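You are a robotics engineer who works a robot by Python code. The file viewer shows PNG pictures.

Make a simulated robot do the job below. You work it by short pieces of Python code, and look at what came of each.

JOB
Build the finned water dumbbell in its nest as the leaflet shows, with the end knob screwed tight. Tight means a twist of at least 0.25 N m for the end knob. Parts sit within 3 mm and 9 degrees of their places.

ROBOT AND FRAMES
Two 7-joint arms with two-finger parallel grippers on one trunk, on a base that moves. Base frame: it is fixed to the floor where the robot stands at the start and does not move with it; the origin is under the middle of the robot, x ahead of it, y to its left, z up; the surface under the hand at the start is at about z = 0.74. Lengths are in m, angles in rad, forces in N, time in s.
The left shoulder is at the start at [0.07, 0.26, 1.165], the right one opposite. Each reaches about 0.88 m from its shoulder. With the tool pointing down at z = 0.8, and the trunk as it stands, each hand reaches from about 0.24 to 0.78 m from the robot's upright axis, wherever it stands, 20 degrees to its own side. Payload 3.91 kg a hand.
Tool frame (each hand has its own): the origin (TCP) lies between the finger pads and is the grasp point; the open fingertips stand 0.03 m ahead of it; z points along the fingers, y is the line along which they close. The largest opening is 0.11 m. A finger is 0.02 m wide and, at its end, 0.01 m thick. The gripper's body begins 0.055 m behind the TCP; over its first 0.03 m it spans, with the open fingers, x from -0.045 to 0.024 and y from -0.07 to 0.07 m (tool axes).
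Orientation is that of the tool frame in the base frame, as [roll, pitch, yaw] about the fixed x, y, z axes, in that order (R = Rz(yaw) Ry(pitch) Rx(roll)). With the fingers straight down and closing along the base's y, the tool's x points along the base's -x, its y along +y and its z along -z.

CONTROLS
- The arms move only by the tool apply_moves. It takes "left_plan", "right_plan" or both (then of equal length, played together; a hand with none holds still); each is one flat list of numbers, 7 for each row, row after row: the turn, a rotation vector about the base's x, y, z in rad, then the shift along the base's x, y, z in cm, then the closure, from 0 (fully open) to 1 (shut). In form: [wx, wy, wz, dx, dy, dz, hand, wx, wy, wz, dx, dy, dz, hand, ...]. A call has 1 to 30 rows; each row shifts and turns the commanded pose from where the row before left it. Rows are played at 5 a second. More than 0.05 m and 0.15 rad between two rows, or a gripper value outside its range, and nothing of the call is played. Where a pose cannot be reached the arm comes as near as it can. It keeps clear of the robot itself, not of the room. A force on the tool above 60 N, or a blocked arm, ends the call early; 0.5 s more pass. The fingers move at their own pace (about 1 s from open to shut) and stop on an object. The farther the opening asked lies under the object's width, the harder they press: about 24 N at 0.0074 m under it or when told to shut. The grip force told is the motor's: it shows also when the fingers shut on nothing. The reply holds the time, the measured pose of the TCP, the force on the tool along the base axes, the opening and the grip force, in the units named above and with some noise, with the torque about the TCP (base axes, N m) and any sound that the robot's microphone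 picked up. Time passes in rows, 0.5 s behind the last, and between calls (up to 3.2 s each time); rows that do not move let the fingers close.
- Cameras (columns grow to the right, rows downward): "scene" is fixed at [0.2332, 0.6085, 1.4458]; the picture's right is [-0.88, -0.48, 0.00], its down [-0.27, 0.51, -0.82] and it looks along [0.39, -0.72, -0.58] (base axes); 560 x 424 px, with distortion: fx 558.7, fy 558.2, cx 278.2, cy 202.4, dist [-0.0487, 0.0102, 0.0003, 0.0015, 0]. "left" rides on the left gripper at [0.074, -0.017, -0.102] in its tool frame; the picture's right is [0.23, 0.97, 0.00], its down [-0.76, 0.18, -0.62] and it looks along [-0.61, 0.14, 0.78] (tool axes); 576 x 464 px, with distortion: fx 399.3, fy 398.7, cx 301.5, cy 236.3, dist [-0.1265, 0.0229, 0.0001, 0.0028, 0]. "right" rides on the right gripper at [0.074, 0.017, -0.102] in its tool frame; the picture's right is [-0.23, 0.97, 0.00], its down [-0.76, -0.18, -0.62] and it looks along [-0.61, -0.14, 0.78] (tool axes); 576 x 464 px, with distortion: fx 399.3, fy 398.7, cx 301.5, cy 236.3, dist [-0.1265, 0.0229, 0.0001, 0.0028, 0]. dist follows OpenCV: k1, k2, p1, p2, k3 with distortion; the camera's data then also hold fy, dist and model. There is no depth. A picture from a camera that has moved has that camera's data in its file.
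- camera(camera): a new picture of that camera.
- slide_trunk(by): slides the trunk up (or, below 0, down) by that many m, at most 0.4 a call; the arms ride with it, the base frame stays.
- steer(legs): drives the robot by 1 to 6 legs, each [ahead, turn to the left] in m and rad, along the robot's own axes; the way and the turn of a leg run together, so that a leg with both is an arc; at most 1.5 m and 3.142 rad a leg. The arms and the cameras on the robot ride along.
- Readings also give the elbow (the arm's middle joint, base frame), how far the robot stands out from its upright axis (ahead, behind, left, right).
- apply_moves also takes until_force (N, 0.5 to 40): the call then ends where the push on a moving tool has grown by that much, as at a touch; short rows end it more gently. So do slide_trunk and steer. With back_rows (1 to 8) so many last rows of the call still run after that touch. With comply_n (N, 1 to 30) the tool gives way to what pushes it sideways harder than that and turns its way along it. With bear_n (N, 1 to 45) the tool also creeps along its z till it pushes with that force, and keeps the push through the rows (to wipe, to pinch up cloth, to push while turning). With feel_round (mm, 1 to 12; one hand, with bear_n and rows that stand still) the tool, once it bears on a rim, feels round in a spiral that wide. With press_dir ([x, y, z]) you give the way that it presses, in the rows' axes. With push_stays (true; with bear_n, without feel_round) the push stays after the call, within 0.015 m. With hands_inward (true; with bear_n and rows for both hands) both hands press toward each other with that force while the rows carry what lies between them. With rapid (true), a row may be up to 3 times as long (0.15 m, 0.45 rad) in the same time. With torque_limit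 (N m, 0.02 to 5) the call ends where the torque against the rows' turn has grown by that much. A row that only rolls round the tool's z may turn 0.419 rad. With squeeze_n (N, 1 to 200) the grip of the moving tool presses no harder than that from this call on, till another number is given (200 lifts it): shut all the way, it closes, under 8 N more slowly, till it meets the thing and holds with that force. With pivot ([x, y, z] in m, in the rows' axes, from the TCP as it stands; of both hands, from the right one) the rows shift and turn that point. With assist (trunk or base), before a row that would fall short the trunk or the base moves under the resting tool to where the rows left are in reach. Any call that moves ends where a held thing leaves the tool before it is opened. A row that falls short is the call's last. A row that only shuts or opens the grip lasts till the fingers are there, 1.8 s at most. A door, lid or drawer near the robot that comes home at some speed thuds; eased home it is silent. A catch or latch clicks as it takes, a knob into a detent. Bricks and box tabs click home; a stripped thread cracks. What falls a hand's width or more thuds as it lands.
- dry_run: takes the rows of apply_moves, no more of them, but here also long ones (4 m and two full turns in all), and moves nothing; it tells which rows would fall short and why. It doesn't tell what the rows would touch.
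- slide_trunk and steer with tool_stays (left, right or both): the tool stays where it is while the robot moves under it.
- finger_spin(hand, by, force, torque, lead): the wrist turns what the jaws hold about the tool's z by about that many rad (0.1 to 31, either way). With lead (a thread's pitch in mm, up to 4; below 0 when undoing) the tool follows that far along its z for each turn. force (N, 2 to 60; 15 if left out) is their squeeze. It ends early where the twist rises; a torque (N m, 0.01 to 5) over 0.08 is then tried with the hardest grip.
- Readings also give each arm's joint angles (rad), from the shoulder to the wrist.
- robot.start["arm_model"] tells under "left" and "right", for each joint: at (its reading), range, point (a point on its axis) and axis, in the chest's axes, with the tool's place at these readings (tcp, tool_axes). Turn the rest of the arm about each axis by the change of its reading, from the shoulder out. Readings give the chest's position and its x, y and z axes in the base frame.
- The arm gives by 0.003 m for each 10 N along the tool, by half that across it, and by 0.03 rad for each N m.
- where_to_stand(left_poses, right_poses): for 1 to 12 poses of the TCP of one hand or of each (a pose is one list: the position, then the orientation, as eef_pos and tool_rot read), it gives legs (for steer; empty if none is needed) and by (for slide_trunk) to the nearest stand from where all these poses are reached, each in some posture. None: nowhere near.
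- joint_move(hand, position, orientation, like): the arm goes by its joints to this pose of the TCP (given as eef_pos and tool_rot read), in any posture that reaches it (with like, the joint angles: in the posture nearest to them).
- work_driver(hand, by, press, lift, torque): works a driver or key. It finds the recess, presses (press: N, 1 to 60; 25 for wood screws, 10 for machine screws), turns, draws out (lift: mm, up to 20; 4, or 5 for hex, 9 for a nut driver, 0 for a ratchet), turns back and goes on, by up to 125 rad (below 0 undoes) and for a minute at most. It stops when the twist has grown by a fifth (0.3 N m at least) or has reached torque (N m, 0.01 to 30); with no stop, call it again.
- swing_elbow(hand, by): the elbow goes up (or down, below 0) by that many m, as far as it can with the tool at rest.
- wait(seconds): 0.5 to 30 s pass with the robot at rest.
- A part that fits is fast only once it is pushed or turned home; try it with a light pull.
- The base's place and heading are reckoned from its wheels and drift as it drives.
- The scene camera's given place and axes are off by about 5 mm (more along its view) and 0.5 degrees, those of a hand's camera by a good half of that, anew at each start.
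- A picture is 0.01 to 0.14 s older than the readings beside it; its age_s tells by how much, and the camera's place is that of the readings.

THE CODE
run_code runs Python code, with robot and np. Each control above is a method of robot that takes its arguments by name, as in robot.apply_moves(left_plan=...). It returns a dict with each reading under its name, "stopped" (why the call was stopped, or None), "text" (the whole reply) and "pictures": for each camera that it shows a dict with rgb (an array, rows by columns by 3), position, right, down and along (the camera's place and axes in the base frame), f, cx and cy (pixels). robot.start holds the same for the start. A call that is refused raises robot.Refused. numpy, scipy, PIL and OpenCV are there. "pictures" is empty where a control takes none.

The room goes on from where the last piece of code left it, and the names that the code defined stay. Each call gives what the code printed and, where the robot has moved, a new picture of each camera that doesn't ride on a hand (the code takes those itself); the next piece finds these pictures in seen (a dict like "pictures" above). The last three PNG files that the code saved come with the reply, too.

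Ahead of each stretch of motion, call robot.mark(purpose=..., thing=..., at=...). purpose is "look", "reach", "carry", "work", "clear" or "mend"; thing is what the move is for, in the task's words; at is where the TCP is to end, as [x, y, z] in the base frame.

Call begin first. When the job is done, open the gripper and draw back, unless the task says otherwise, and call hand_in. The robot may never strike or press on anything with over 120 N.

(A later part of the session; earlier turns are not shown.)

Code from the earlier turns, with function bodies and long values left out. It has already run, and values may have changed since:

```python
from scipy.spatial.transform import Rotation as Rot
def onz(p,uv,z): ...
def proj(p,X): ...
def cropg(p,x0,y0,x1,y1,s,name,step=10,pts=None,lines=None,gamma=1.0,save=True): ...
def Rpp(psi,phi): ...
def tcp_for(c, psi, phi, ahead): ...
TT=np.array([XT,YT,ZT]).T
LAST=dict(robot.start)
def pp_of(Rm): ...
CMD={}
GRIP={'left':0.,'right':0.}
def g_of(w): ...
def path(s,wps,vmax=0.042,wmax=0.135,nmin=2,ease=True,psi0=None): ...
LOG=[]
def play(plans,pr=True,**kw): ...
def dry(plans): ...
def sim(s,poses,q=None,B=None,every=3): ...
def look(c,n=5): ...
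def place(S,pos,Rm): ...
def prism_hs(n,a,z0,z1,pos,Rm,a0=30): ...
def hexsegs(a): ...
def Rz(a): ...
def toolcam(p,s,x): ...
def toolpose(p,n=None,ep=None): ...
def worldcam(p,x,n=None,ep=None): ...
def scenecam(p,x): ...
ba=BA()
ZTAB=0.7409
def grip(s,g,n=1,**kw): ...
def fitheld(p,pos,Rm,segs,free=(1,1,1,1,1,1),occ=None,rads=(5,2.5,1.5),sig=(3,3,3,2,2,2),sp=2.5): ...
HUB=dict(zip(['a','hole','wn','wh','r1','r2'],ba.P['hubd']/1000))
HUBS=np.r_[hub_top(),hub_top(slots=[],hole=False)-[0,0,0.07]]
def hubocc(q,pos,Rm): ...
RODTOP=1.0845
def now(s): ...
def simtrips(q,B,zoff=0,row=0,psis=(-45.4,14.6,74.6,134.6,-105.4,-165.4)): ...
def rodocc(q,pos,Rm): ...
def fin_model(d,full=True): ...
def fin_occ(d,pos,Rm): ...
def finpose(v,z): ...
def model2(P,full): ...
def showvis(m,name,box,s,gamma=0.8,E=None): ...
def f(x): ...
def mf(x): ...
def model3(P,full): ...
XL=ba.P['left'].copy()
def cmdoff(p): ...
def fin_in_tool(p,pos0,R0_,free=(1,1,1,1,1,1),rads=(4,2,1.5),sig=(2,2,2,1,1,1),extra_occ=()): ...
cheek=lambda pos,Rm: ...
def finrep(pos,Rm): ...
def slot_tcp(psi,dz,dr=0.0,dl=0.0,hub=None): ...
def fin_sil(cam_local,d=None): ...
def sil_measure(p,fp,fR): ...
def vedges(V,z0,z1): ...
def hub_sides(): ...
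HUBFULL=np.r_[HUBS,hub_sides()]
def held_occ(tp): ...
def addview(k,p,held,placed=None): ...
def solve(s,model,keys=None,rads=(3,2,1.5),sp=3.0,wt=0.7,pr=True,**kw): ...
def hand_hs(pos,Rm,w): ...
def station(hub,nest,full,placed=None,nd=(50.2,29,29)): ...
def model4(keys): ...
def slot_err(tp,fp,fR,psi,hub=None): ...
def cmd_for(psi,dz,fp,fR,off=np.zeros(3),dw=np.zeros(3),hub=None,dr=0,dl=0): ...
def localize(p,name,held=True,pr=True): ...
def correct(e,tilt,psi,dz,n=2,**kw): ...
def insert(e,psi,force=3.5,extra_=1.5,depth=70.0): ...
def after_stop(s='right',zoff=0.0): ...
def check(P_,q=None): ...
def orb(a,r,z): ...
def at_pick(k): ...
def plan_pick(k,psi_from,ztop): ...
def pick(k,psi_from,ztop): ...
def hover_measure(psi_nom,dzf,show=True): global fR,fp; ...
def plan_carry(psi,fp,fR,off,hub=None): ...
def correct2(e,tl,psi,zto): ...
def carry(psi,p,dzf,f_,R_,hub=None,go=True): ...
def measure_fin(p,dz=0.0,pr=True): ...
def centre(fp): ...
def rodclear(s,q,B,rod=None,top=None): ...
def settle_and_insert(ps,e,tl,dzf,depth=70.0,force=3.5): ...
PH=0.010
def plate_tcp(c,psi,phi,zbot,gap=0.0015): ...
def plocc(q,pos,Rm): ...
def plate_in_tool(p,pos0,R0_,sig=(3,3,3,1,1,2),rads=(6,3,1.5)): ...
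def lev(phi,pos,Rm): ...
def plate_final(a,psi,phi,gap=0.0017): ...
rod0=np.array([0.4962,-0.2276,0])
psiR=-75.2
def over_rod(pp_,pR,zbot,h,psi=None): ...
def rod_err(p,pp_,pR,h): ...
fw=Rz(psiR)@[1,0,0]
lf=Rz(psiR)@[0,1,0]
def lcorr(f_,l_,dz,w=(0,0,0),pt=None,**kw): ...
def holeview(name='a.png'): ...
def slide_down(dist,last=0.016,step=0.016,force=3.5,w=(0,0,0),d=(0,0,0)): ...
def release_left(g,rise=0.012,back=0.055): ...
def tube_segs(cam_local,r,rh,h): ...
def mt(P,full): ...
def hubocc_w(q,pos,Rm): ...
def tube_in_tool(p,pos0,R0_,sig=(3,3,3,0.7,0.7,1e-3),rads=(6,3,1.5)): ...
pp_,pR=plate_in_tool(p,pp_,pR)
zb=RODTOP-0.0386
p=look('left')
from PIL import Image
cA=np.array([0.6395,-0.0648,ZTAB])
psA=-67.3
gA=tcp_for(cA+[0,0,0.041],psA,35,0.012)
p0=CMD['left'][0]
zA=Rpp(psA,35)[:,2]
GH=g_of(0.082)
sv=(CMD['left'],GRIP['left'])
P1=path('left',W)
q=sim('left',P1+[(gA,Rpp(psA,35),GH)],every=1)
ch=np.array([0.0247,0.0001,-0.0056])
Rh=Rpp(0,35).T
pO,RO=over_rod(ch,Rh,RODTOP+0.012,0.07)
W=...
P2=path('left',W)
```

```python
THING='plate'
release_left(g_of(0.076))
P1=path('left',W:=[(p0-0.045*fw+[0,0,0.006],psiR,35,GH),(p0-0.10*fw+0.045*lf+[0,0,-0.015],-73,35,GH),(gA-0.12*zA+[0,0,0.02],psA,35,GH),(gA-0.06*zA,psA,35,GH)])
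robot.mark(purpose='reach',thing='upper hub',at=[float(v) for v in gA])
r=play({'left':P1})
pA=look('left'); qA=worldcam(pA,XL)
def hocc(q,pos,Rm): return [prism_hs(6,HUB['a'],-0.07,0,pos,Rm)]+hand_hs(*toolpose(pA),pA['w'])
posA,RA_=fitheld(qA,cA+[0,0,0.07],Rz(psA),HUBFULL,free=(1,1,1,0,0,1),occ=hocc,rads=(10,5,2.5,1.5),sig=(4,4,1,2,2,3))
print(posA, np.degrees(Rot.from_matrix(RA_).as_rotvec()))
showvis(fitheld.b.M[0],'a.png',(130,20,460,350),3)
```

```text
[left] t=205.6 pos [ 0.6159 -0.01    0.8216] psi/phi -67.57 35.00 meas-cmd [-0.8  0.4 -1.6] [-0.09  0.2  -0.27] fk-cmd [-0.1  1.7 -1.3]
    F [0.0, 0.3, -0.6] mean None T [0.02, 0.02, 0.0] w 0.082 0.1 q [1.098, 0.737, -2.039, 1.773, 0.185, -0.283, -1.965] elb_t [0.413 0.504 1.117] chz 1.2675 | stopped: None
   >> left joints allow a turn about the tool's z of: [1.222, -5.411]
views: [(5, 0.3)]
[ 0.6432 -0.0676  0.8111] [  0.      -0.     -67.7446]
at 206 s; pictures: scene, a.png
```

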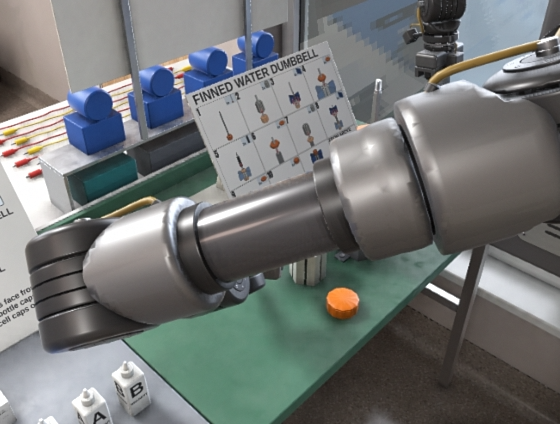

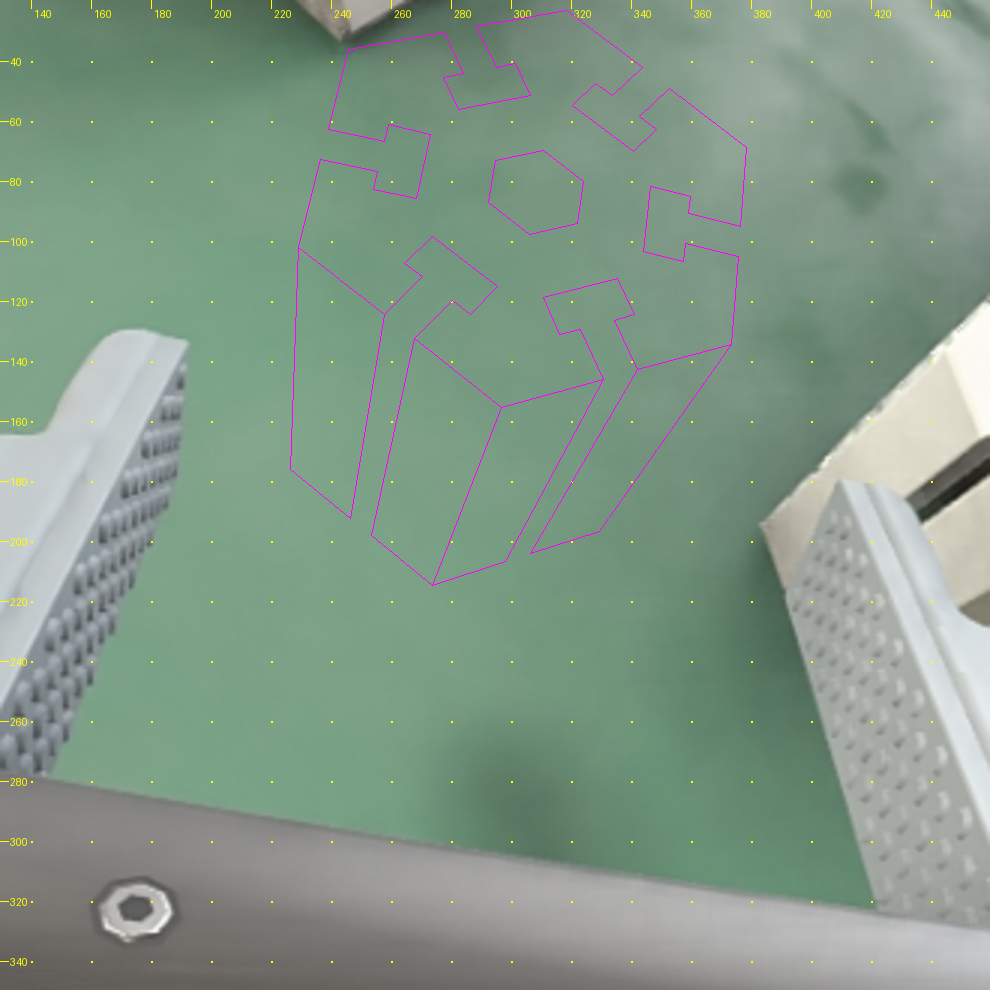

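```python
cropg(pA,0,0,576,464,2,'a.png',step=50)
ps_=look('scene'); cropg(ps_,180,180,440,340,4,'b.png',step=20)
qs=scenecam(ps_,ba.P['scene'])
print('old hub top px 257,238 ->',onz(qs,(257,238),ZTAB+0.07),'; proj of cA top',proj(qs,cA+[0,0,0.07]), 'bottom', proj(qs,cA))
print('knob',onz(qs,(343,297),0.763))
for r_,c_ in LOG[-3:]: print(r_['text'][:900])
```

```text
old hub top px 257,238 -> [ 0.6398 -0.0665  0.8109] ; proj of cA top [256.6989 238.5757] bottom [257.6681 267.3303]
knob [ 0.4596 -0.0478  0.763 ]
clock: 202.2
left_eef_pos: [0.492, -0.2111, 1.0064]
left_tool_rot: [3.134, -0.961, -1.306]
left_contact_force: [0.1, -0.2, 1.5]
left_torque: [0.0, -0.01, 0.01]
left_width: 0.0568
left_finger_force: 24.0
left_joint angles: [1.534, 0.234, -1.969, 2.11, -0.295, -0.775, -1.276]
left_elbow: [0.5968, 0.1815, 1.2432]
right_eef_pos: [0.4484, -0.4936, 0.9597]
right_tool_rot: [-3.139, 0.141, -0.279]
right_contact_force: [1.0, -0.7, 0.0]
right_torque: [-0.03, 0.02, 0.0]
right_width: 0.0264
right_finger_force: 0.1
right_joint angles: [1.777, 0.812, -2.086, 1.777, -1.265, 0.182, -0.621]
right_elbow: [0.2837, -0.5988, 1.3091]
left joints allow a turn about the tool's z of: [1.92, -4.538]
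trunk travel left (down, up): [-0.777, 0.163]
robot x, y, heading: [0.0849, -0.011, -0.262]
stands out: [0.593, 0.284, 0.395, 0.597]
chest position: [0.0839, -0.0123, 1.2668]
chest axes: [[0.9656, -0.2602, 0.0], [0.26
clock: 202.8
left_eef_pos: [0.4921, -0.2113, 1.0061]
left_tool_rot: [3.134, -0.961, -1.306]
left_contact_force: [0.4, -0.1, -0.7]
left_mean force: [0.05, -0.17, 0.21]
left_torque: [0.04, 0.01, 0.02]
left_width: 0.076
left_finger_force: 0.0
left_joint angles: [1.532, 0.234, -1.969, 2.11, -0.293, -0.775, -1.276]
left_elbow: [0.5968, 0.1815, 1.2432]
right_eef_pos: [0.4486, -0.4937, 0.9597]
right_tool_rot: [-3.139, 0.141, -0.279]
right_contact_force: [-0.2, -0.2, 0.4]
right_mean force: [0.29, -0.34, 0.43]
right_torque: [0.0, 0.01, 0.05]
right_width: 0.0264
right_finger_force: 0.1
right_joint angles: [1.777, 0.812, -2.086, 1.777, -1.265, 0.182, -0.621]
right_elbow: [0.2847, -0.6007, 1.3105]
left joints allow a turn about the tool's z of: [1.92, -4.538]
trunk travel left (down, up): [-0.777, 0.163]
robot x, y, heading: [0.0849, -0.011, -0.262]
stands out: [0.593, 0.284, 0.394, 0.597]
chest pos
clock: 205.6
left_eef_pos: [0.6159, -0.01, 0.8216]
left_tool_rot: [3.135, -0.96, -1.174]
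left_contact_force: [0.0, 0.3, -0.6]
left_torque: [0.02, 0.02, 0.0]
left_width: 0.082
left_finger_force: 0.1
left_joint angles: [1.098, 0.737, -2.039, 1.773, 0.185, -0.283, -1.965]
left_elbow: [0.5297, 0.3802, 1.1174]
right_eef_pos: [0.4484, -0.4935, 0.9596]
right_tool_rot: [-3.139, 0.141, -0.279]
right_contact_force: [-0.1, -0.3, -0.2]
right_torque: [0.01, 0.01, 0.0]
right_width: 0.0264
right_finger_force: 0.1
right_joint angles: [1.775, 0.81, -2.086, 1.777, -1.264, 0.18, -0.623]
right_elbow: [0.2847, -0.6007, 1.3105]
left joints allow a turn about the tool's z of: [1.222, -5.411]
trunk travel left (down, up): [-0.777, 0.163]
robot x, y, heading: [0.0849, -0.011, -0.262]
stands out: [0.593, 0.284, 0.574, 0.597]
chest position: [0.0836, -0.0112, 1.2675]
chest axes: [[0.9656, -0.26, 0.0001], [0.26, 0.
at 206 s; pictures: a.png, b.png
```

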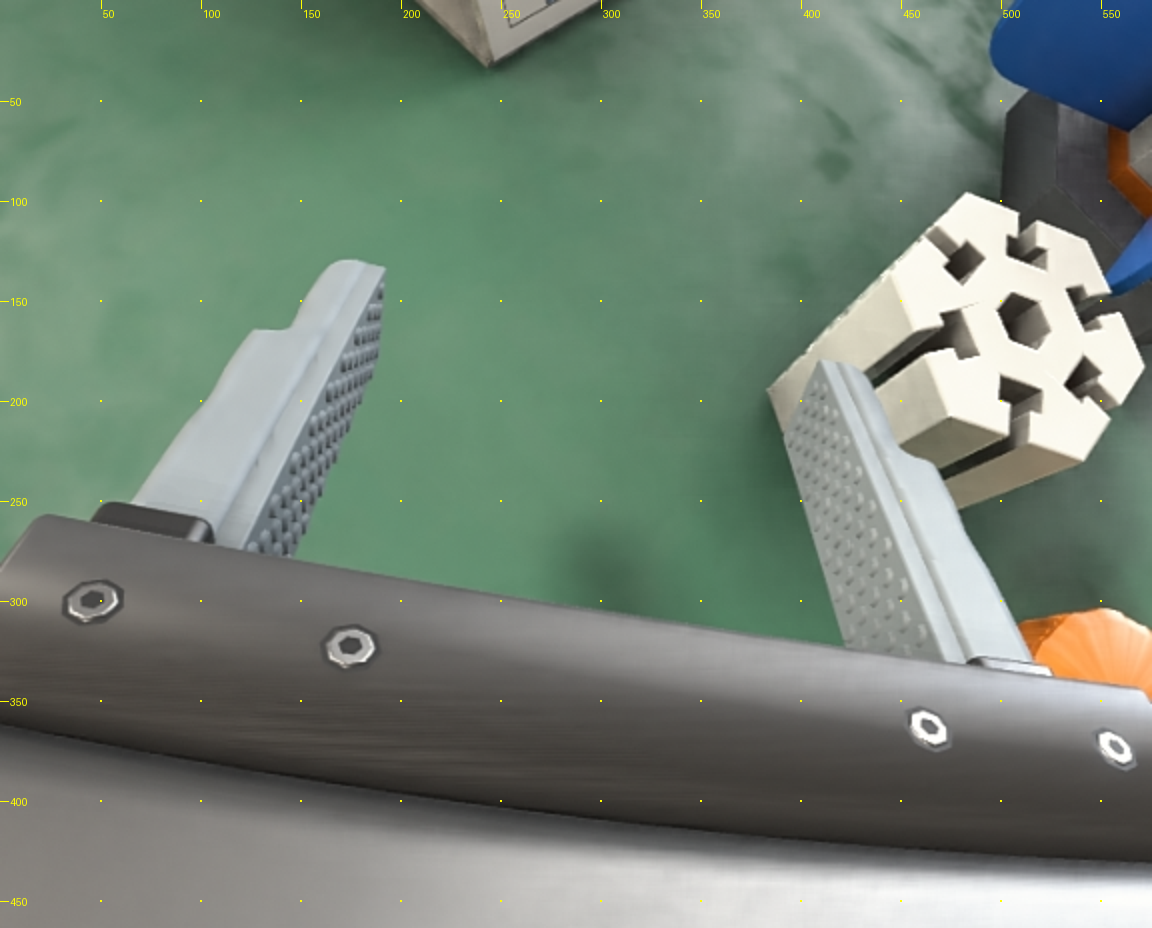

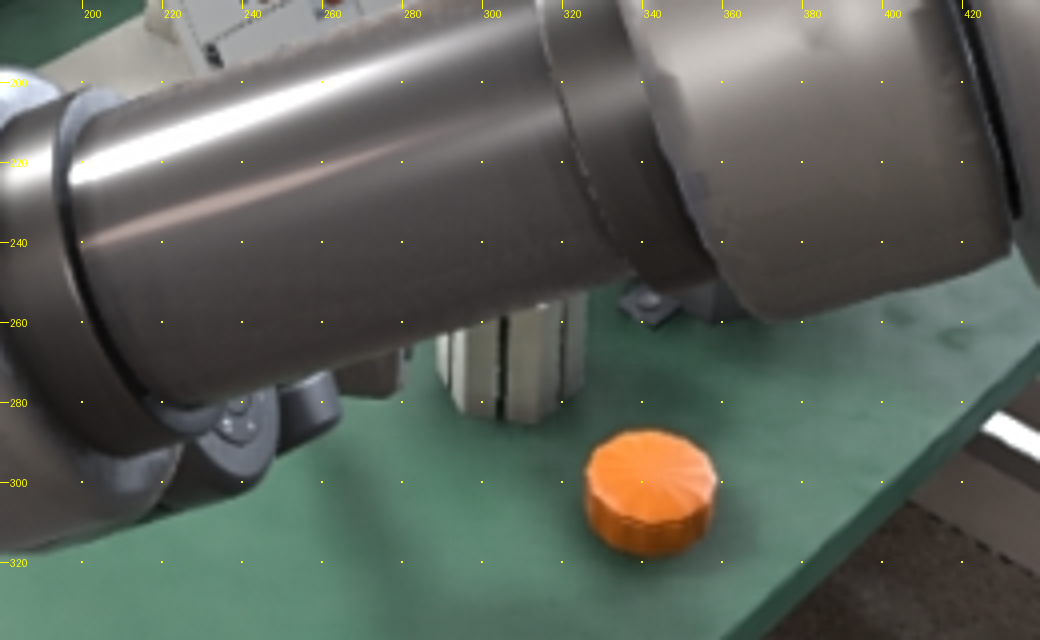

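```python
print(LOG[-1][0]['text'][900:])
c0=onz(qA,(511,159),ZTAB+0.07); print(c0)
vs=[onz(qA,uv,ZTAB+0.07) for uv in [(484,96),(543,120),(571,182),(542,229),(475,208),(445,137)]]
print([ (round(np.linalg.norm(v-c0)*1000,1), round(np.degrees(np.arctan2(*(v-c0)[1::-1])),1)) for v in vs])
th0=np.mean([np.degrees(np.arctan2(*(v-c0)[1::-1]))%60 for v in vs]); print(th0)
posA,RA_=fitheld(qA,c0,Rz(th0),HUBFULL,free=(1,1,1,0,0,1),occ=hocc,rads=(6,3,1.5),sig=(4,4,1,2,2,3))
print(posA, np.degrees(Rot.from_matrix(RA_).as_rotvec()), posA@TT, np.linalg.norm((posA-rod0)[:2]))
showvis(fitheld.b.M[0],'a.png',(360,60,576,280),4.5)
```

```text
9656, 0.0001], [-0.0001, -0.0001, 1.0]]
[ 0.5515 -0.0925  0.8109]
[(np.float64(32.7), np.float64(-44.8)), (np.float64(33.3), np.float64(-104.5)), (np.float64(33.2), np.float64(-163.5)), (np.float64(33.5), np.float64(137.9)), (np.float64(33.4), np.float64(78.2)), (np.float64(32.9), np.float64(18.4))]
16.947995065893064
views: [(558, 0.17)]
[ 0.5508 -0.0932  0.81  ] [-0.     -0.     16.7099] [0.5561 0.0526 0.81  ] 0.14508254692917985
at 206 s; pictures: a.png
```

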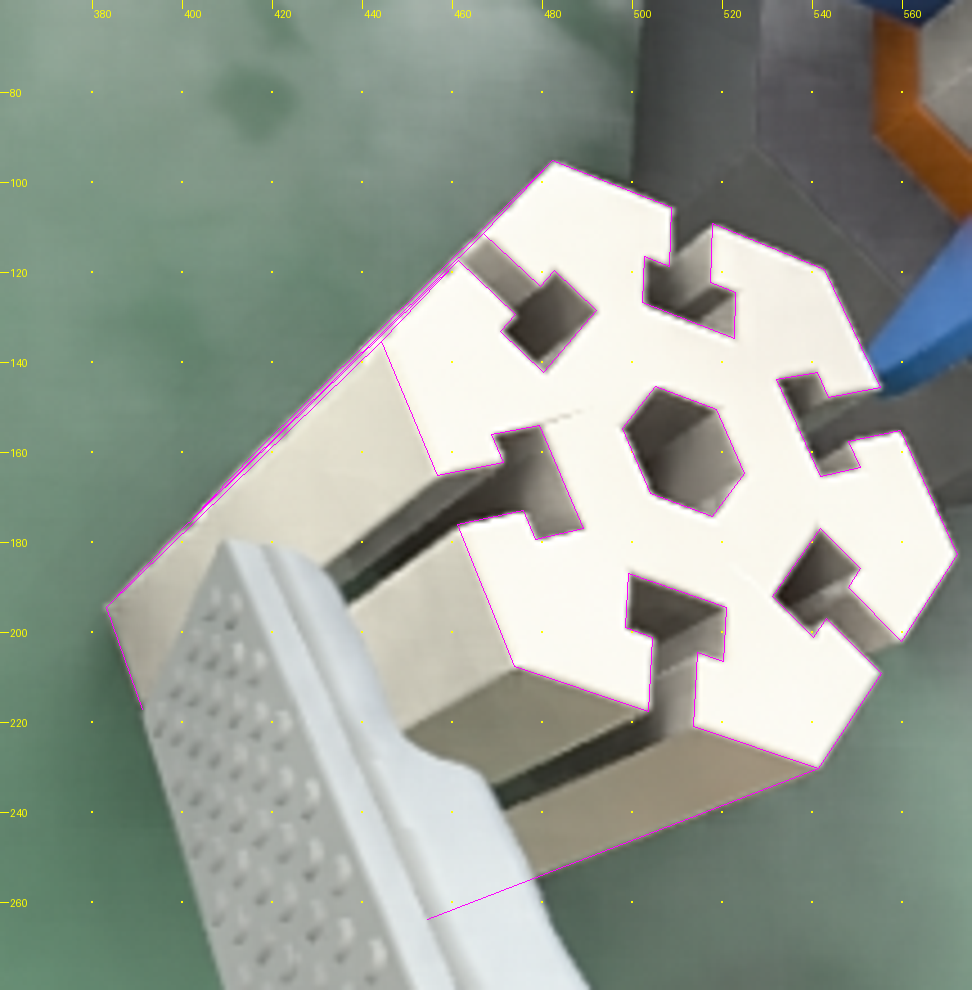

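```python
cA=np.r_[posA[:2],ZTAB]; psA=16.7-120
gA=tcp_for(cA+[0,0,0.041],psA,35,0.012); zA=Rpp(psA,35)[:,2]
P1=path('left',[(gA-0.085*zA+0.012*(Rz(psA)@[0,1,0]),psA+6,35,GH),(gA-0.06*zA,psA,35,GH)],vmax=0.025)
q=sim('left',P1+[(gA,Rpp(psA,35),GH)],every=1)
dry({'left':P1+[(gA,Rpp(psA,35),GH)]})
for p_,R_,g_ in P1:
    d=[]
    for sg in (-1,1):
        for x_ in (-0.01,0.01):
            for y_ in (0.041,0.053):
                X=p_+R_@[x_,sg*y_,0.03]; d.append(np.hypot(max(0,np.linalg.norm((X-cA)[:2])-0.0337),max(0,X[2]-0.811)))
    print(round(min(d),4),end=' ')
sv=CMD['left']; CMD['left']=(gA,Rpp(psA,35))
W2=[(gA+[0,0,0.06]-0.004*zA,psA,35,1),(gA+[0,0,0.28],psA+12,35,1),(pO+0.35*(gA-pO)*[1,1,0]+[0,0,0.006],psiR-4,35,1),(pO,psiR,35,1)]
P2=path('left',W2); q2=sim('left',P2,q,every=1); CMD['left']=sv
```

```text
0 True [0.596 0.149 0.827] [ 1.12  0.74 -2.05  1.77  0.16 -0.23 -1.98] elb [0.42 0.51 1.13] j5 [0.49 0.34 0.97] clr 0.267
1 True [0.591 0.147 0.833] [ 1.17  0.74 -2.07  1.75  0.11 -0.11 -2.01] elb [0.42 0.51 1.14] j5 [0.5  0.35 0.98] clr 0.271
2 True [0.583 0.143 0.836] [ 1.2   0.73 -2.09  1.73  0.06  0.01 -2.05] elb [0.43 0.5  1.15] j5 [0.51 0.35 0.99] clr 0.271
3 True [0.574 0.138 0.837] [ 1.23  0.71 -2.12  1.7   0.03  0.12 -2.09] elb [0.44 0.5  1.15] j5 [0.52 0.35 0.99] clr 0.268
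4 True [0.562 0.128 0.835] [ 1.26  0.68 -2.14  1.68 -0.01  0.21 -2.14] elb [0.44 0.49 1.16] j5 [0.53 0.34 1.  ] clr 0.260
5 True [0.557 0.117 0.827] [ 1.25  0.64 -2.15  1.65 -0.01  0.24 -2.16] elb [0.45 0.48 1.15] j5 [0.53 0.33 0.99] clr 0.249
6 True [0.554 0.112 0.823] [ 1.24  0.62 -2.15  1.63 -0.01  0.25 -2.17] elb [0.45 0.47 1.15] j5 [0.53 0.32 0.98] clr 0.244
7 True [0.556 0.062 0.789] [ 1.16  0.49 -2.13  1.51  0.01  0.22 -2.16] elb [0.46 0.43 1.11] j5 [0.54 0.27 0.95] clr 0.195
8 rows: every row is in reach
0.0122 0.0159 0.0201 0.0232 0.0239 0.018 0.0166 0 True [0.556 0.064 0.809] [ 1.2   0.51 -2.13  1.57 -0.01  0.2  -2.14] elb [0.47 0.43 1.13] j5 [0.54 0.28 0.97] clr 0.197
1 True [0.556 0.066 0.85 ] [ 1.28  0.56 -2.12  1.69 -0.05  0.16 -2.1 ] elb [0.47 0.45 1.16] j5 [0.54 0.28 1.01] clr 0.198
2 True [0.556 0.066 0.89 ] [ 1.36  0.59 -2.1   1.79 -0.09  0.11 -2.04] elb [0.47 0.46 1.18] j5 [0.54 0.28 1.05] clr 0.198
3 True [0.556 0.065 0.931] [ 1.43  0.63 -2.08  1.89 -0.13  0.06 -1.97] elb [0.47 0.47 1.21] j5 [0.54 0.28 1.09] clr 0.198
4 True [0.556 0.065 0.971] [ 1.51  0.66 -2.05  1.98 -0.17  0.   -1.88] elb [0.47 0.48 1.23] j5 [0.53 0.28 1.12] clr 0.197
5 True [0.556 0.064 1.012] [ 1.59  0.68 -2.02  2.07 -0.21 -0.06 -1.77] elb [0.47 0.49 1.26] j5 [0.53 0.28 1.16] clr 0.196
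6 True [0.556 0.063 1.052] [ 1.67  0.7  -1.99  2.14 -0.26 -0.11 -1.64] elb [0.46 0.49 1.29] j5 [0.52 0.28 1.21] clr 0.195
7 True [0.555 0.054 1.091] [ 1.76  0.68 -1.96  2.21 -0.31 -0.19 -1.48] elb [0.46 0.49 1.31] j5 [0.51 0.27 1.25] clr 0.193
8 True [0.551 0.028 1.121] [ 1.83  0.6  -1.92  2.24 -0.37 -0.29 -1.3 ] elb [0.47 0.46 1.34] j5 [0.5  0.24 1.28] clr 0.177
9 True [ 0.545 -0.006  1.143] [ 1.9   0.48 -1.9   2.25 -0.43 -0.39 -1.11] elb [0.49 0.42 1.37] j5 [0.49 0.19 1.3 ] clr 0.158
10 True [ 0.539 -0.046  1.149] [ 1.94  0.33 -1.88  2.24 -0.49 -0.5  -0.92] elb [0.5  0.36 1.39] j5 [0.48 0.14 1.32] clr 0.133
11 True [ 0.535 -0.071  1.146] [ 1.95  0.23 -1.88  2.21 -0.52 -0.56 -0.82] elb [0.51 0.33 1.4 ] j5 [0.47 0.11 1.32] clr 0.115
12 True [ 0.534 -0.083  1.143] [ 1.95  0.18 -1.88  2.19 -0.54 -0.58 -0.78] elb [0.51 0.31 1.4 ] j5 [0.46 0.1  1.31] clr 0.107
at 206 s; pictures: scene
```

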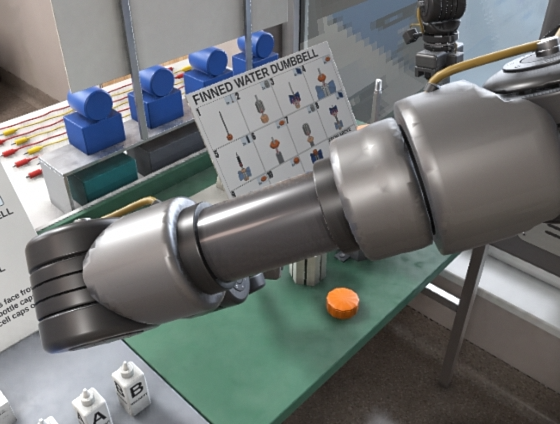

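```python
robot.mark(purpose='reach',thing='upper hub',at=[float(v) for v in gA])
r=play({'left':P1})
pA=look('left'); qA=worldcam(pA,XL)
posA,RA_=fitheld(qA,cA+[0,0,0.07],Rz(psA),HUBFULL,free=(1,1,1,0,0,1),occ=hocc,rads=(10,5,2.5,1.5),sig=(4,4,1,2,2,3))
print(posA, np.degrees(Rot.from_matrix(RA_).as_rotvec()), cmdoff(pA)[0])
showvis(fitheld.b.M[0],'a.png',(130,0,460,330),3)
```

```text
[left] t=207.6 pos [ 0.5628 -0.0372  0.8236] psi/phi -103.44 34.88 meas-cmd [-1.5 -1.4  0.4] [-0.16 -0.15 -0.14] fk-cmd [-2.1 -1.   0.9]
    F [-0.2, 0.0, -0.4] mean None T [0.0, 0.01, -0.01] w 0.0815 0.0 q [1.244, 0.62, -2.159, 1.637, -0.007, 0.248, -2.169] elb_t [0.454 0.468 1.146] chz 1.2674 | stopped: None
   >> left joints allow a turn about the tool's z of: [0.873, -5.585]
views: [(615, 0.12)]
[ 0.5505 -0.0932  0.8104] [   0.       -0.     -103.3384] [0.0019 0.0013 0.    ]
at 208 s; pictures: scene, a.png
```

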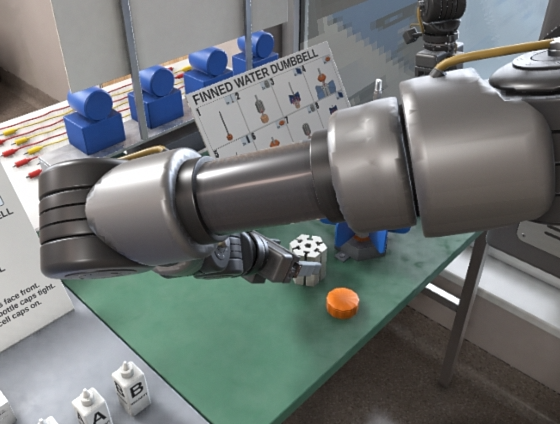

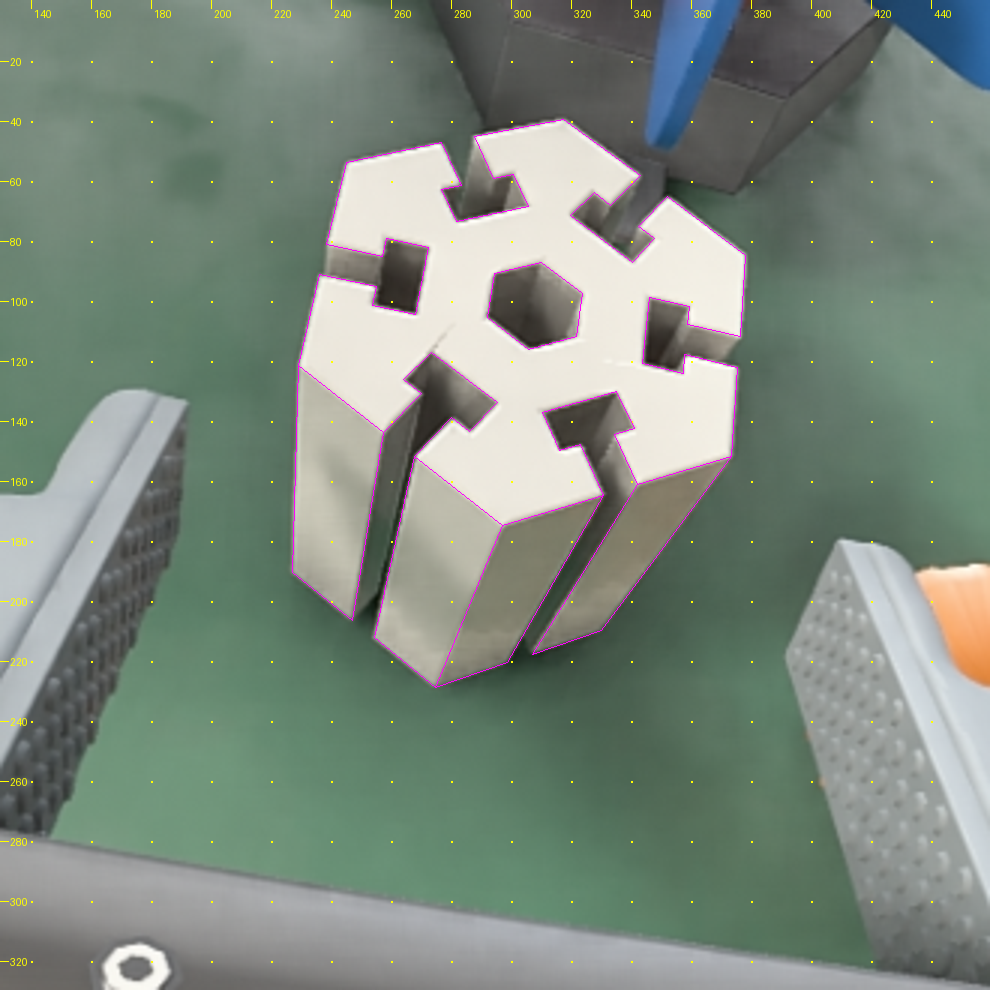

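```python
cA=np.r_[posA[:2],ZTAB]
gA=tcp_for(cA+[0,0,0.0405],psA,35,0.012)+np.array([0.0012,0.0012,0])
P1=path('left',[(gA,psA,35,g_of(0.072))],vmax=0.024)
r=play({'left':P1})
pA=look('left')
ph_,Rh_=fitheld(toolcam(pA,'left',XL),ch,Rh,HUBS,occ=hubocc,sig=(3,3,3,1,1,2),rads=(8,4,1.5)); print(ph_,lev(35,ph_,Rh_))
showvis(fitheld.b.M[0],'a.png',(130,60,460,390),3)
```

```text
[left] t=208.9 pos [ 0.5536 -0.0831  0.7865] psi/phi -103.52 34.77 meas-cmd [-0.4 -0.7 -1.8] [-0.24  0.   -0.22] fk-cmd [-0.3  0.1 -0.2]
    F [0.5, 0.3, -0.2] mean None T [0.0, -0.02, -0.02] w 0.0728 0.0 q [1.155, 0.489, -2.129, 1.504, 0.012, 0.23, -2.161] elb_t [0.465 0.422 1.112] chz 1.2674 | stopped: None
   >> left joints allow a turn about the tool's z of: [1.047, -5.934]
views: [(616, 0.13)]
[ 0.0253  0.0005 -0.0047] (array([10.65, -0.47, 23.37]), array([0.08, 0.13, 0.26]))
at 209 s; pictures: scene, a.png
```

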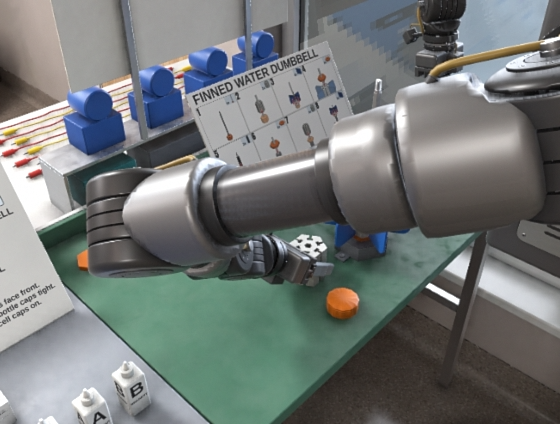

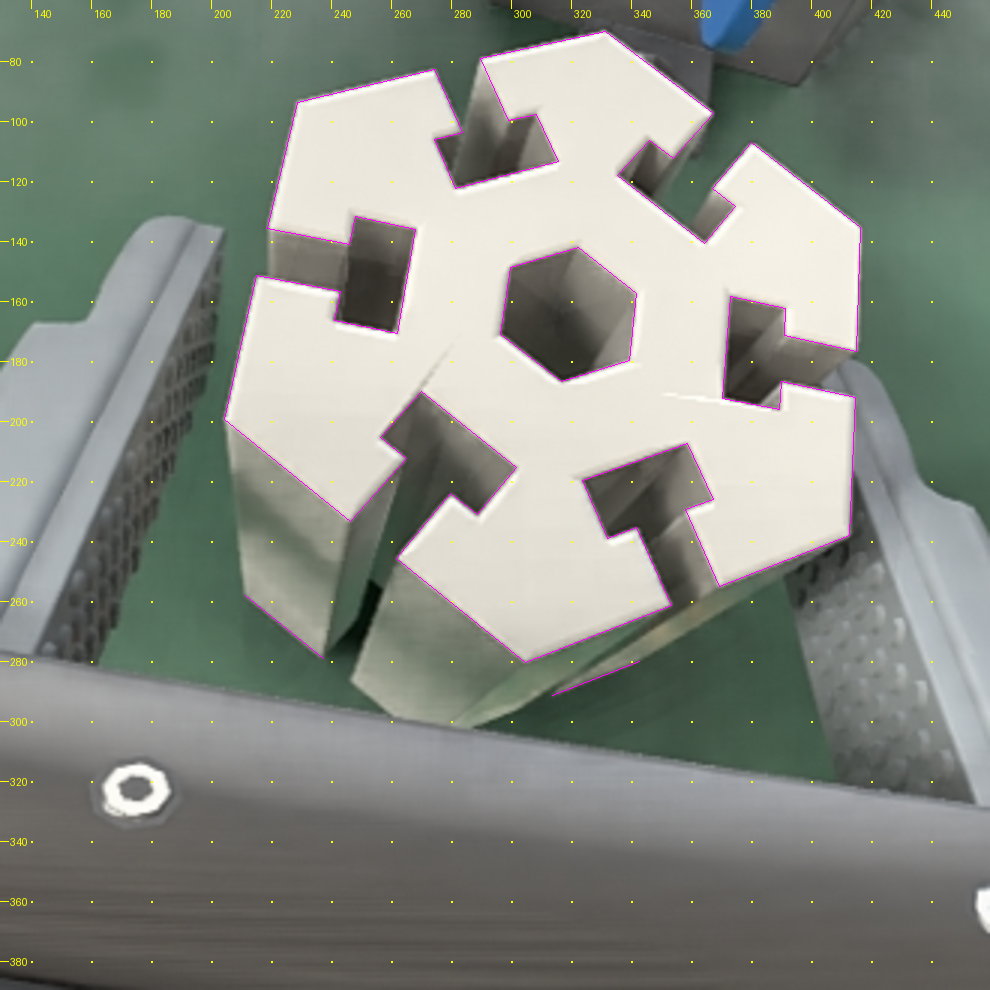

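```python
grip('left',1.0)
pA=look('left')
ph_,Rh_=fitheld(toolcam(pA,'left',XL),ph_,Rh_,HUBS,occ=hubocc,sig=(3,3,3,1,1,2),rads=(4,2,1.5)); print(ph_,lev(35,ph_,Rh_))
assert 0.055<LAST['left_width']<0.06
gA=CMD['left'][0]
pO,RO=over_rod(ph_,Rh_,RODTOP+0.018,0.07); print(pO,pp_of(RO))
W2=[(gA+[0,0,0.06]-0.004*zA,psA,35,1),(gA+[0,0,0.28],psA+12,35,1),(pO+0.35*(gA-pO)*[1,1,0]+[0,0,0.003],psiR-4,35,1),(pO,psiR,35,1)]
P2=path('left',W2,vmax=0.04); P2+= [(pO-[0,0,z],RO,1) for z in (0.006,0.010)]
print([ (round(np.linalg.norm((p_+R_@ph_-rod0)[:2]),3), round((p_+R_@ph_)[2]-0.07-RODTOP,3)) for p_,R_,_ in P2])
robot.mark(purpose='carry',thing='upper hub',at=[float(v) for v in pO-[0,0,RODTOP+0.018-0.9885]])
r=play({'left':P2})
pA=look('left')
ph_,Rh_=fitheld(toolcam(pA,'left',XL),ph_,Rh_,HUBS,occ=hubocc,sig=(3,3,3,1,1,2),rads=(4,2,1.5)); print(ph_,lev(35,ph_,Rh_))
print(rod_err(pA,ph_,Rh_,0.07), cmdoff(pA)[0])
showvis(fitheld.b.M[0],'a.png',(130,60,460,390),3)
```

```text
[left] t=209.9 pos [ 0.5533 -0.0831  0.7862] psi/phi -103.42 34.77 meas-cmd [-0.7 -0.7 -2.1] [-0.25 -0.06 -0.12] fk-cmd [-0.8  0.2 -0.6]
    F [0.5, 0.1, 1.0] mean [0.02, 0.0, 0.57] T [0.03, 0.01, 0.0] w 0.0578 24.1 q [1.154, 0.489, -2.129, 1.504, 0.012, 0.23, -2.162] elb_t [0.465 0.422 1.112] chz 1.2674 | stopped: None
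   >> left joints allow a turn about the tool's z of: [1.047, -5.934]
views: [(618, 0.13)]
[ 0.0255 -0.     -0.0049] (array([10.61,  0.01, 23.71]), array([0.07, 0.11, 0.26]))
[ 0.4935 -0.2174  1.1488] (np.float64(-75.46251420481269), np.float64(34.886932670570516))
[(np.float64(0.147), np.float64(-0.324)), (np.float64(0.149), np.float64(-0.286)), (np.float64(0.149), np.float64(-0.249)), (np.float64(0.149), np.float64(-0.211)), (np.float64(0.148), np.float64(-0.174)), (np.float64(0.148), np.float64(-0.136)), (np.float64(0.147), np.float64(-0.099)), (np.float64(0.146), np.float64(-0.061)), (np.float64(0.131), np.float64(-0.028)), (np.float64(0.104), np.float64(-0.002)), (np.float64(0.072), np.float64(0.017)), (np.float64(0.035), np.float64(0.021)), (np.float64(0.011), np.float64(0.019)), (np.float64(0.0), np.float64(0.018)), (np.float64(0.0), np.float64(0.012)), (np.float64(0.0), np.float64(0.008))]
[left] t=213.5 pos [ 0.492  -0.2189  1.1382] psi/phi -75.37 34.77 meas-cmd [-1.5 -1.5 -0.6] [-0.1  -0.08  0.09] fk-cmd [-0.6 -3.3 -0.5]
    F [0.1, 0.4, -1.1] mean None T [0.0, -0.02, -0.03] w 0.0578 24.0 q [1.944, 0.183, -1.888, 2.194, -0.525, -0.595, -0.791] elb_t [0.506 0.313 1.394] chz 1.266 | stopped: None
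   >> left joints allow a turn about the tool's z of: [2.269, -3.84]
views: [(618, 0.16)]
[ 0.0255 -0.     -0.0048] (array([10.66,  0.02, 23.64]), array([0.02, 0.19, 0.25]))
(array([-1.25, -1.9 ,  7.02]), array([-0.04,  0.05,  0.04])) [0.0012 0.0018 0.0009]
at 214 s; pictures: scene, a.png
```

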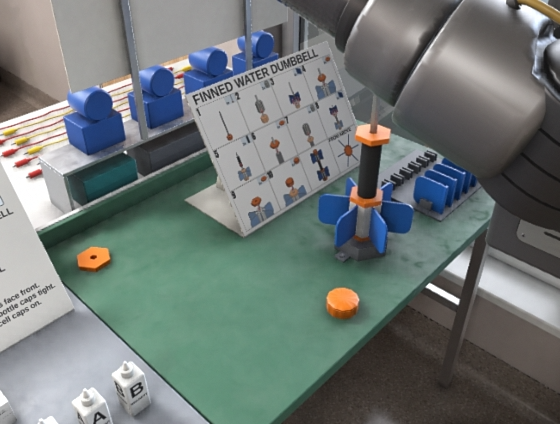

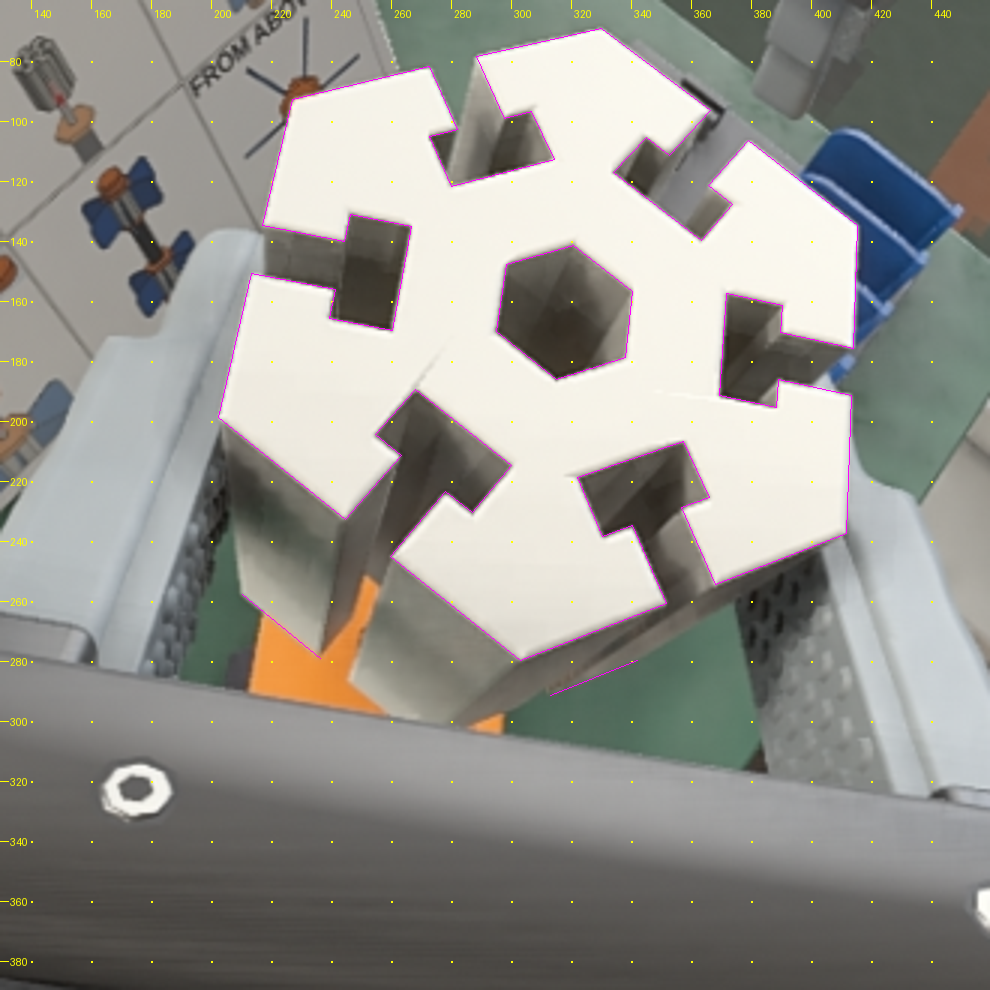

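```python
lcorr(-1.3,1.5,-4.5)
pA=look('left'); print(rod_err(pA,ph_,Rh_,0.07), cmdoff(pA)[0])
qA=worldcam(pA,XL)
S=place(hexsegs(0.0292),np.r_[rod0[:2],0.9883],Rz(psiR))
cropg(qA,195,235,315,315,8,'a.png',step=5,lines=[[proj(qA,a),proj(qA,b)] for a,b in S])
print(proj(qA,np.r_[rod0[:2],0.9883]+0.001*lf)-proj(qA,np.r_[rod0[:2],0.9883]))
ws=[robot.wait(seconds=0.5)] if False else []
```

```text
[left] t=214.3 pos [ 0.4949 -0.2173  1.1335] psi/phi -75.26 34.77 meas-cmd [ 0.3 -1.5 -0.8] [-0.1  -0.08  0.21] fk-cmd [ 1. -3. -1.]
    F [-0.5, 0.4, -0.9] mean None T [0.02, 0.04, 0.01] w 0.0578 23.7 q [1.93, 0.19, -1.894, 2.192, -0.518, -0.6, -0.81] elb_t [0.51  0.316 1.39 ] chz 1.266 | stopped: None
   >> left joints allow a turn about the tool's z of: [2.269, -3.84]
(array([ 1.47, -0.05,  2.26]), array([-0.03,  0.04,  0.11])) [-0.0004  0.0016  0.0012]
[-1.4428 -0.2422]
at 214 s; pictures: scene, a.png
```

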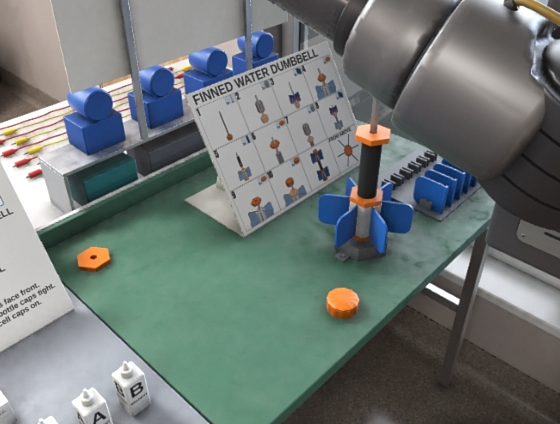

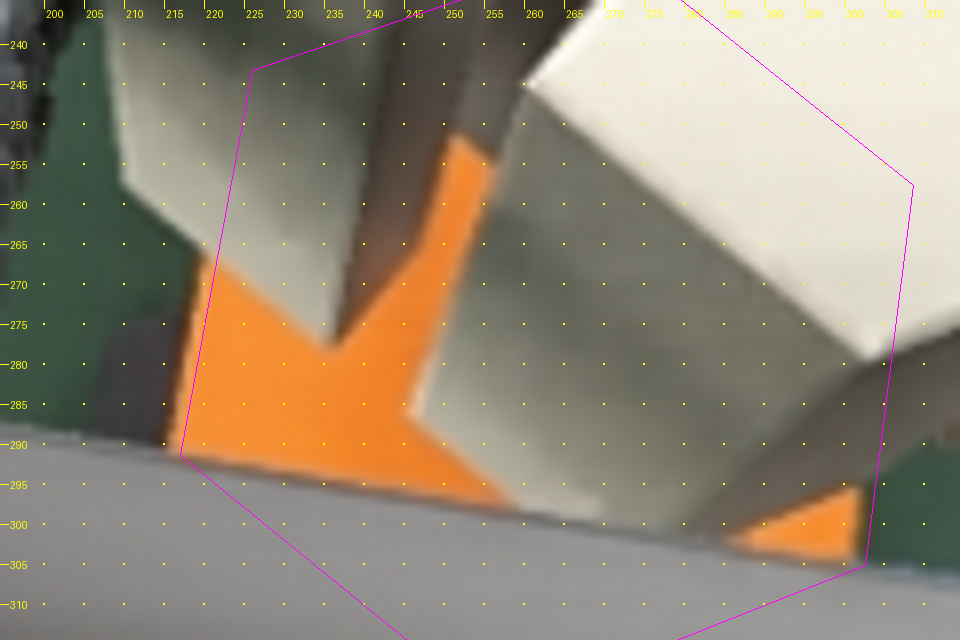

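```python
p,Rm=CMD['left']; p=p-0.0003*fw
r=play({'left':[(p-[0,0,z/1000],Rm,1) for z in (1.5,3,5,10,15,19,22,24,26,29,33,38,43)]},until_force=3.5)
pA=look('left'); print(rod_err(pA,ph_,Rh_,0.07))
a,b=fitheld(toolcam(pA,'left',XL),ph_,Rh_,HUBS,occ=hubocc,sig=(3,3,3,1,1,2),rads=(4,2,1.5)); print(lev(35,a,b))
```

```text
[left] t=217.3 pos [ 0.4946 -0.2164  1.0903] psi/phi -75.35 34.77 meas-cmd [ 0.1 -0.9 -1. ] [-0.12 -0.02  0.11] fk-cmd [-0.7 -1.2 -1.1]
    F [-0.2, 0.1, -1.1] mean None T [0.01, 0.04, 0.01] w 0.0578 23.9 q [1.817, 0.187, -1.944, 2.175, -0.443, -0.679, -0.935] elb_t [0.52  0.312 1.35 ] chz 1.266 | stopped: None
   >> left joints allow a turn about the tool's z of: [2.094, -4.014]
(array([  0.81,   0.65, -40.47]), array([-0.08,  0.12,  0.08]))
views: [(618, 0.16)]
(array([10.66,  0.02, 23.66]), array([0.02, 0.19, 0.25]))
at 217 s; pictures: scene
```

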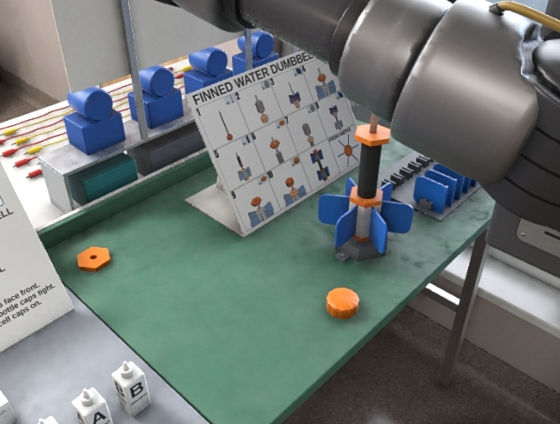

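```python
zb=RODTOP-0.0405
r=slide_down(zb-0.9885)
pA=look('left'); e_=rod_err(pA,ph_,Rh_,0.07); print(e_, RODTOP+e_[0][2]/1000)
a,b=fitheld(toolcam(pA,'left',XL),ph_,Rh_,HUBS,occ=hubocc,sig=(3,3,3,1,1,2),rads=(4,2,1.5)); print(lev(35,a,b))
cropg(pA,0,0,576,464,1.7,'a.png',step=0)
```

```text
[left] t=218.5 pos [ 0.4934 -0.2173  1.0465] psi/phi -75.37 34.77 meas-cmd [-1.1 -1.8 -1.3] [-0.1  -0.08  0.09] fk-cmd [-2.2 -1.  -2. ]
    F [-0.2, -0.7, -1.2] mean None T [-0.02, 0.01, 0.02] w 0.0578 23.8 q [1.684, 0.195, -1.976, 2.142, -0.361, -0.738, -1.094] elb_t [0.531 0.319 1.296] chz 1.266 | stopped: None
   >> left joints allow a turn about the tool's z of: [1.92, -4.189]
[left] t=220.4 pos [ 0.4945 -0.2168  1.0343] psi/phi -75.37 34.71 meas-cmd [-0.  -1.3  2.5] [-0.16 -0.1   0.09] fk-cmd [-0.8 -0.7  2.8]
    F [-0.9, -0.1, 0.0] mean None T [0.05, -0.06, 0.01] w 0.0578 24.5 q [1.648, 0.201, -1.983, 2.128, -0.335, -0.749, -1.145] elb_t [0.529 0.317 1.283] chz 1.266 | stopped: stopped in row 6 (left hand): the force on the tool changed by as much as was asked; the commanded pose now lies on the row's line, as far along as the tool got
   >> left joints allow a turn about the tool's z of: [1.92, -4.363]
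   >> stopped in row 6 (left hand): the force on the tool changed by as much as was asked; the commanded pose now lies on the row's line, as far along as the tool got
(array([  0.51,   0.79, -96.09]), array([-0.06, -0.04,  0.08])) 0.98841
views: [(588, 0.16)]
(array([10.65,  0.03, 23.68]), array([-0.06,  0.23,  0.21]))
at 220 s; pictures: scene, a.png
```

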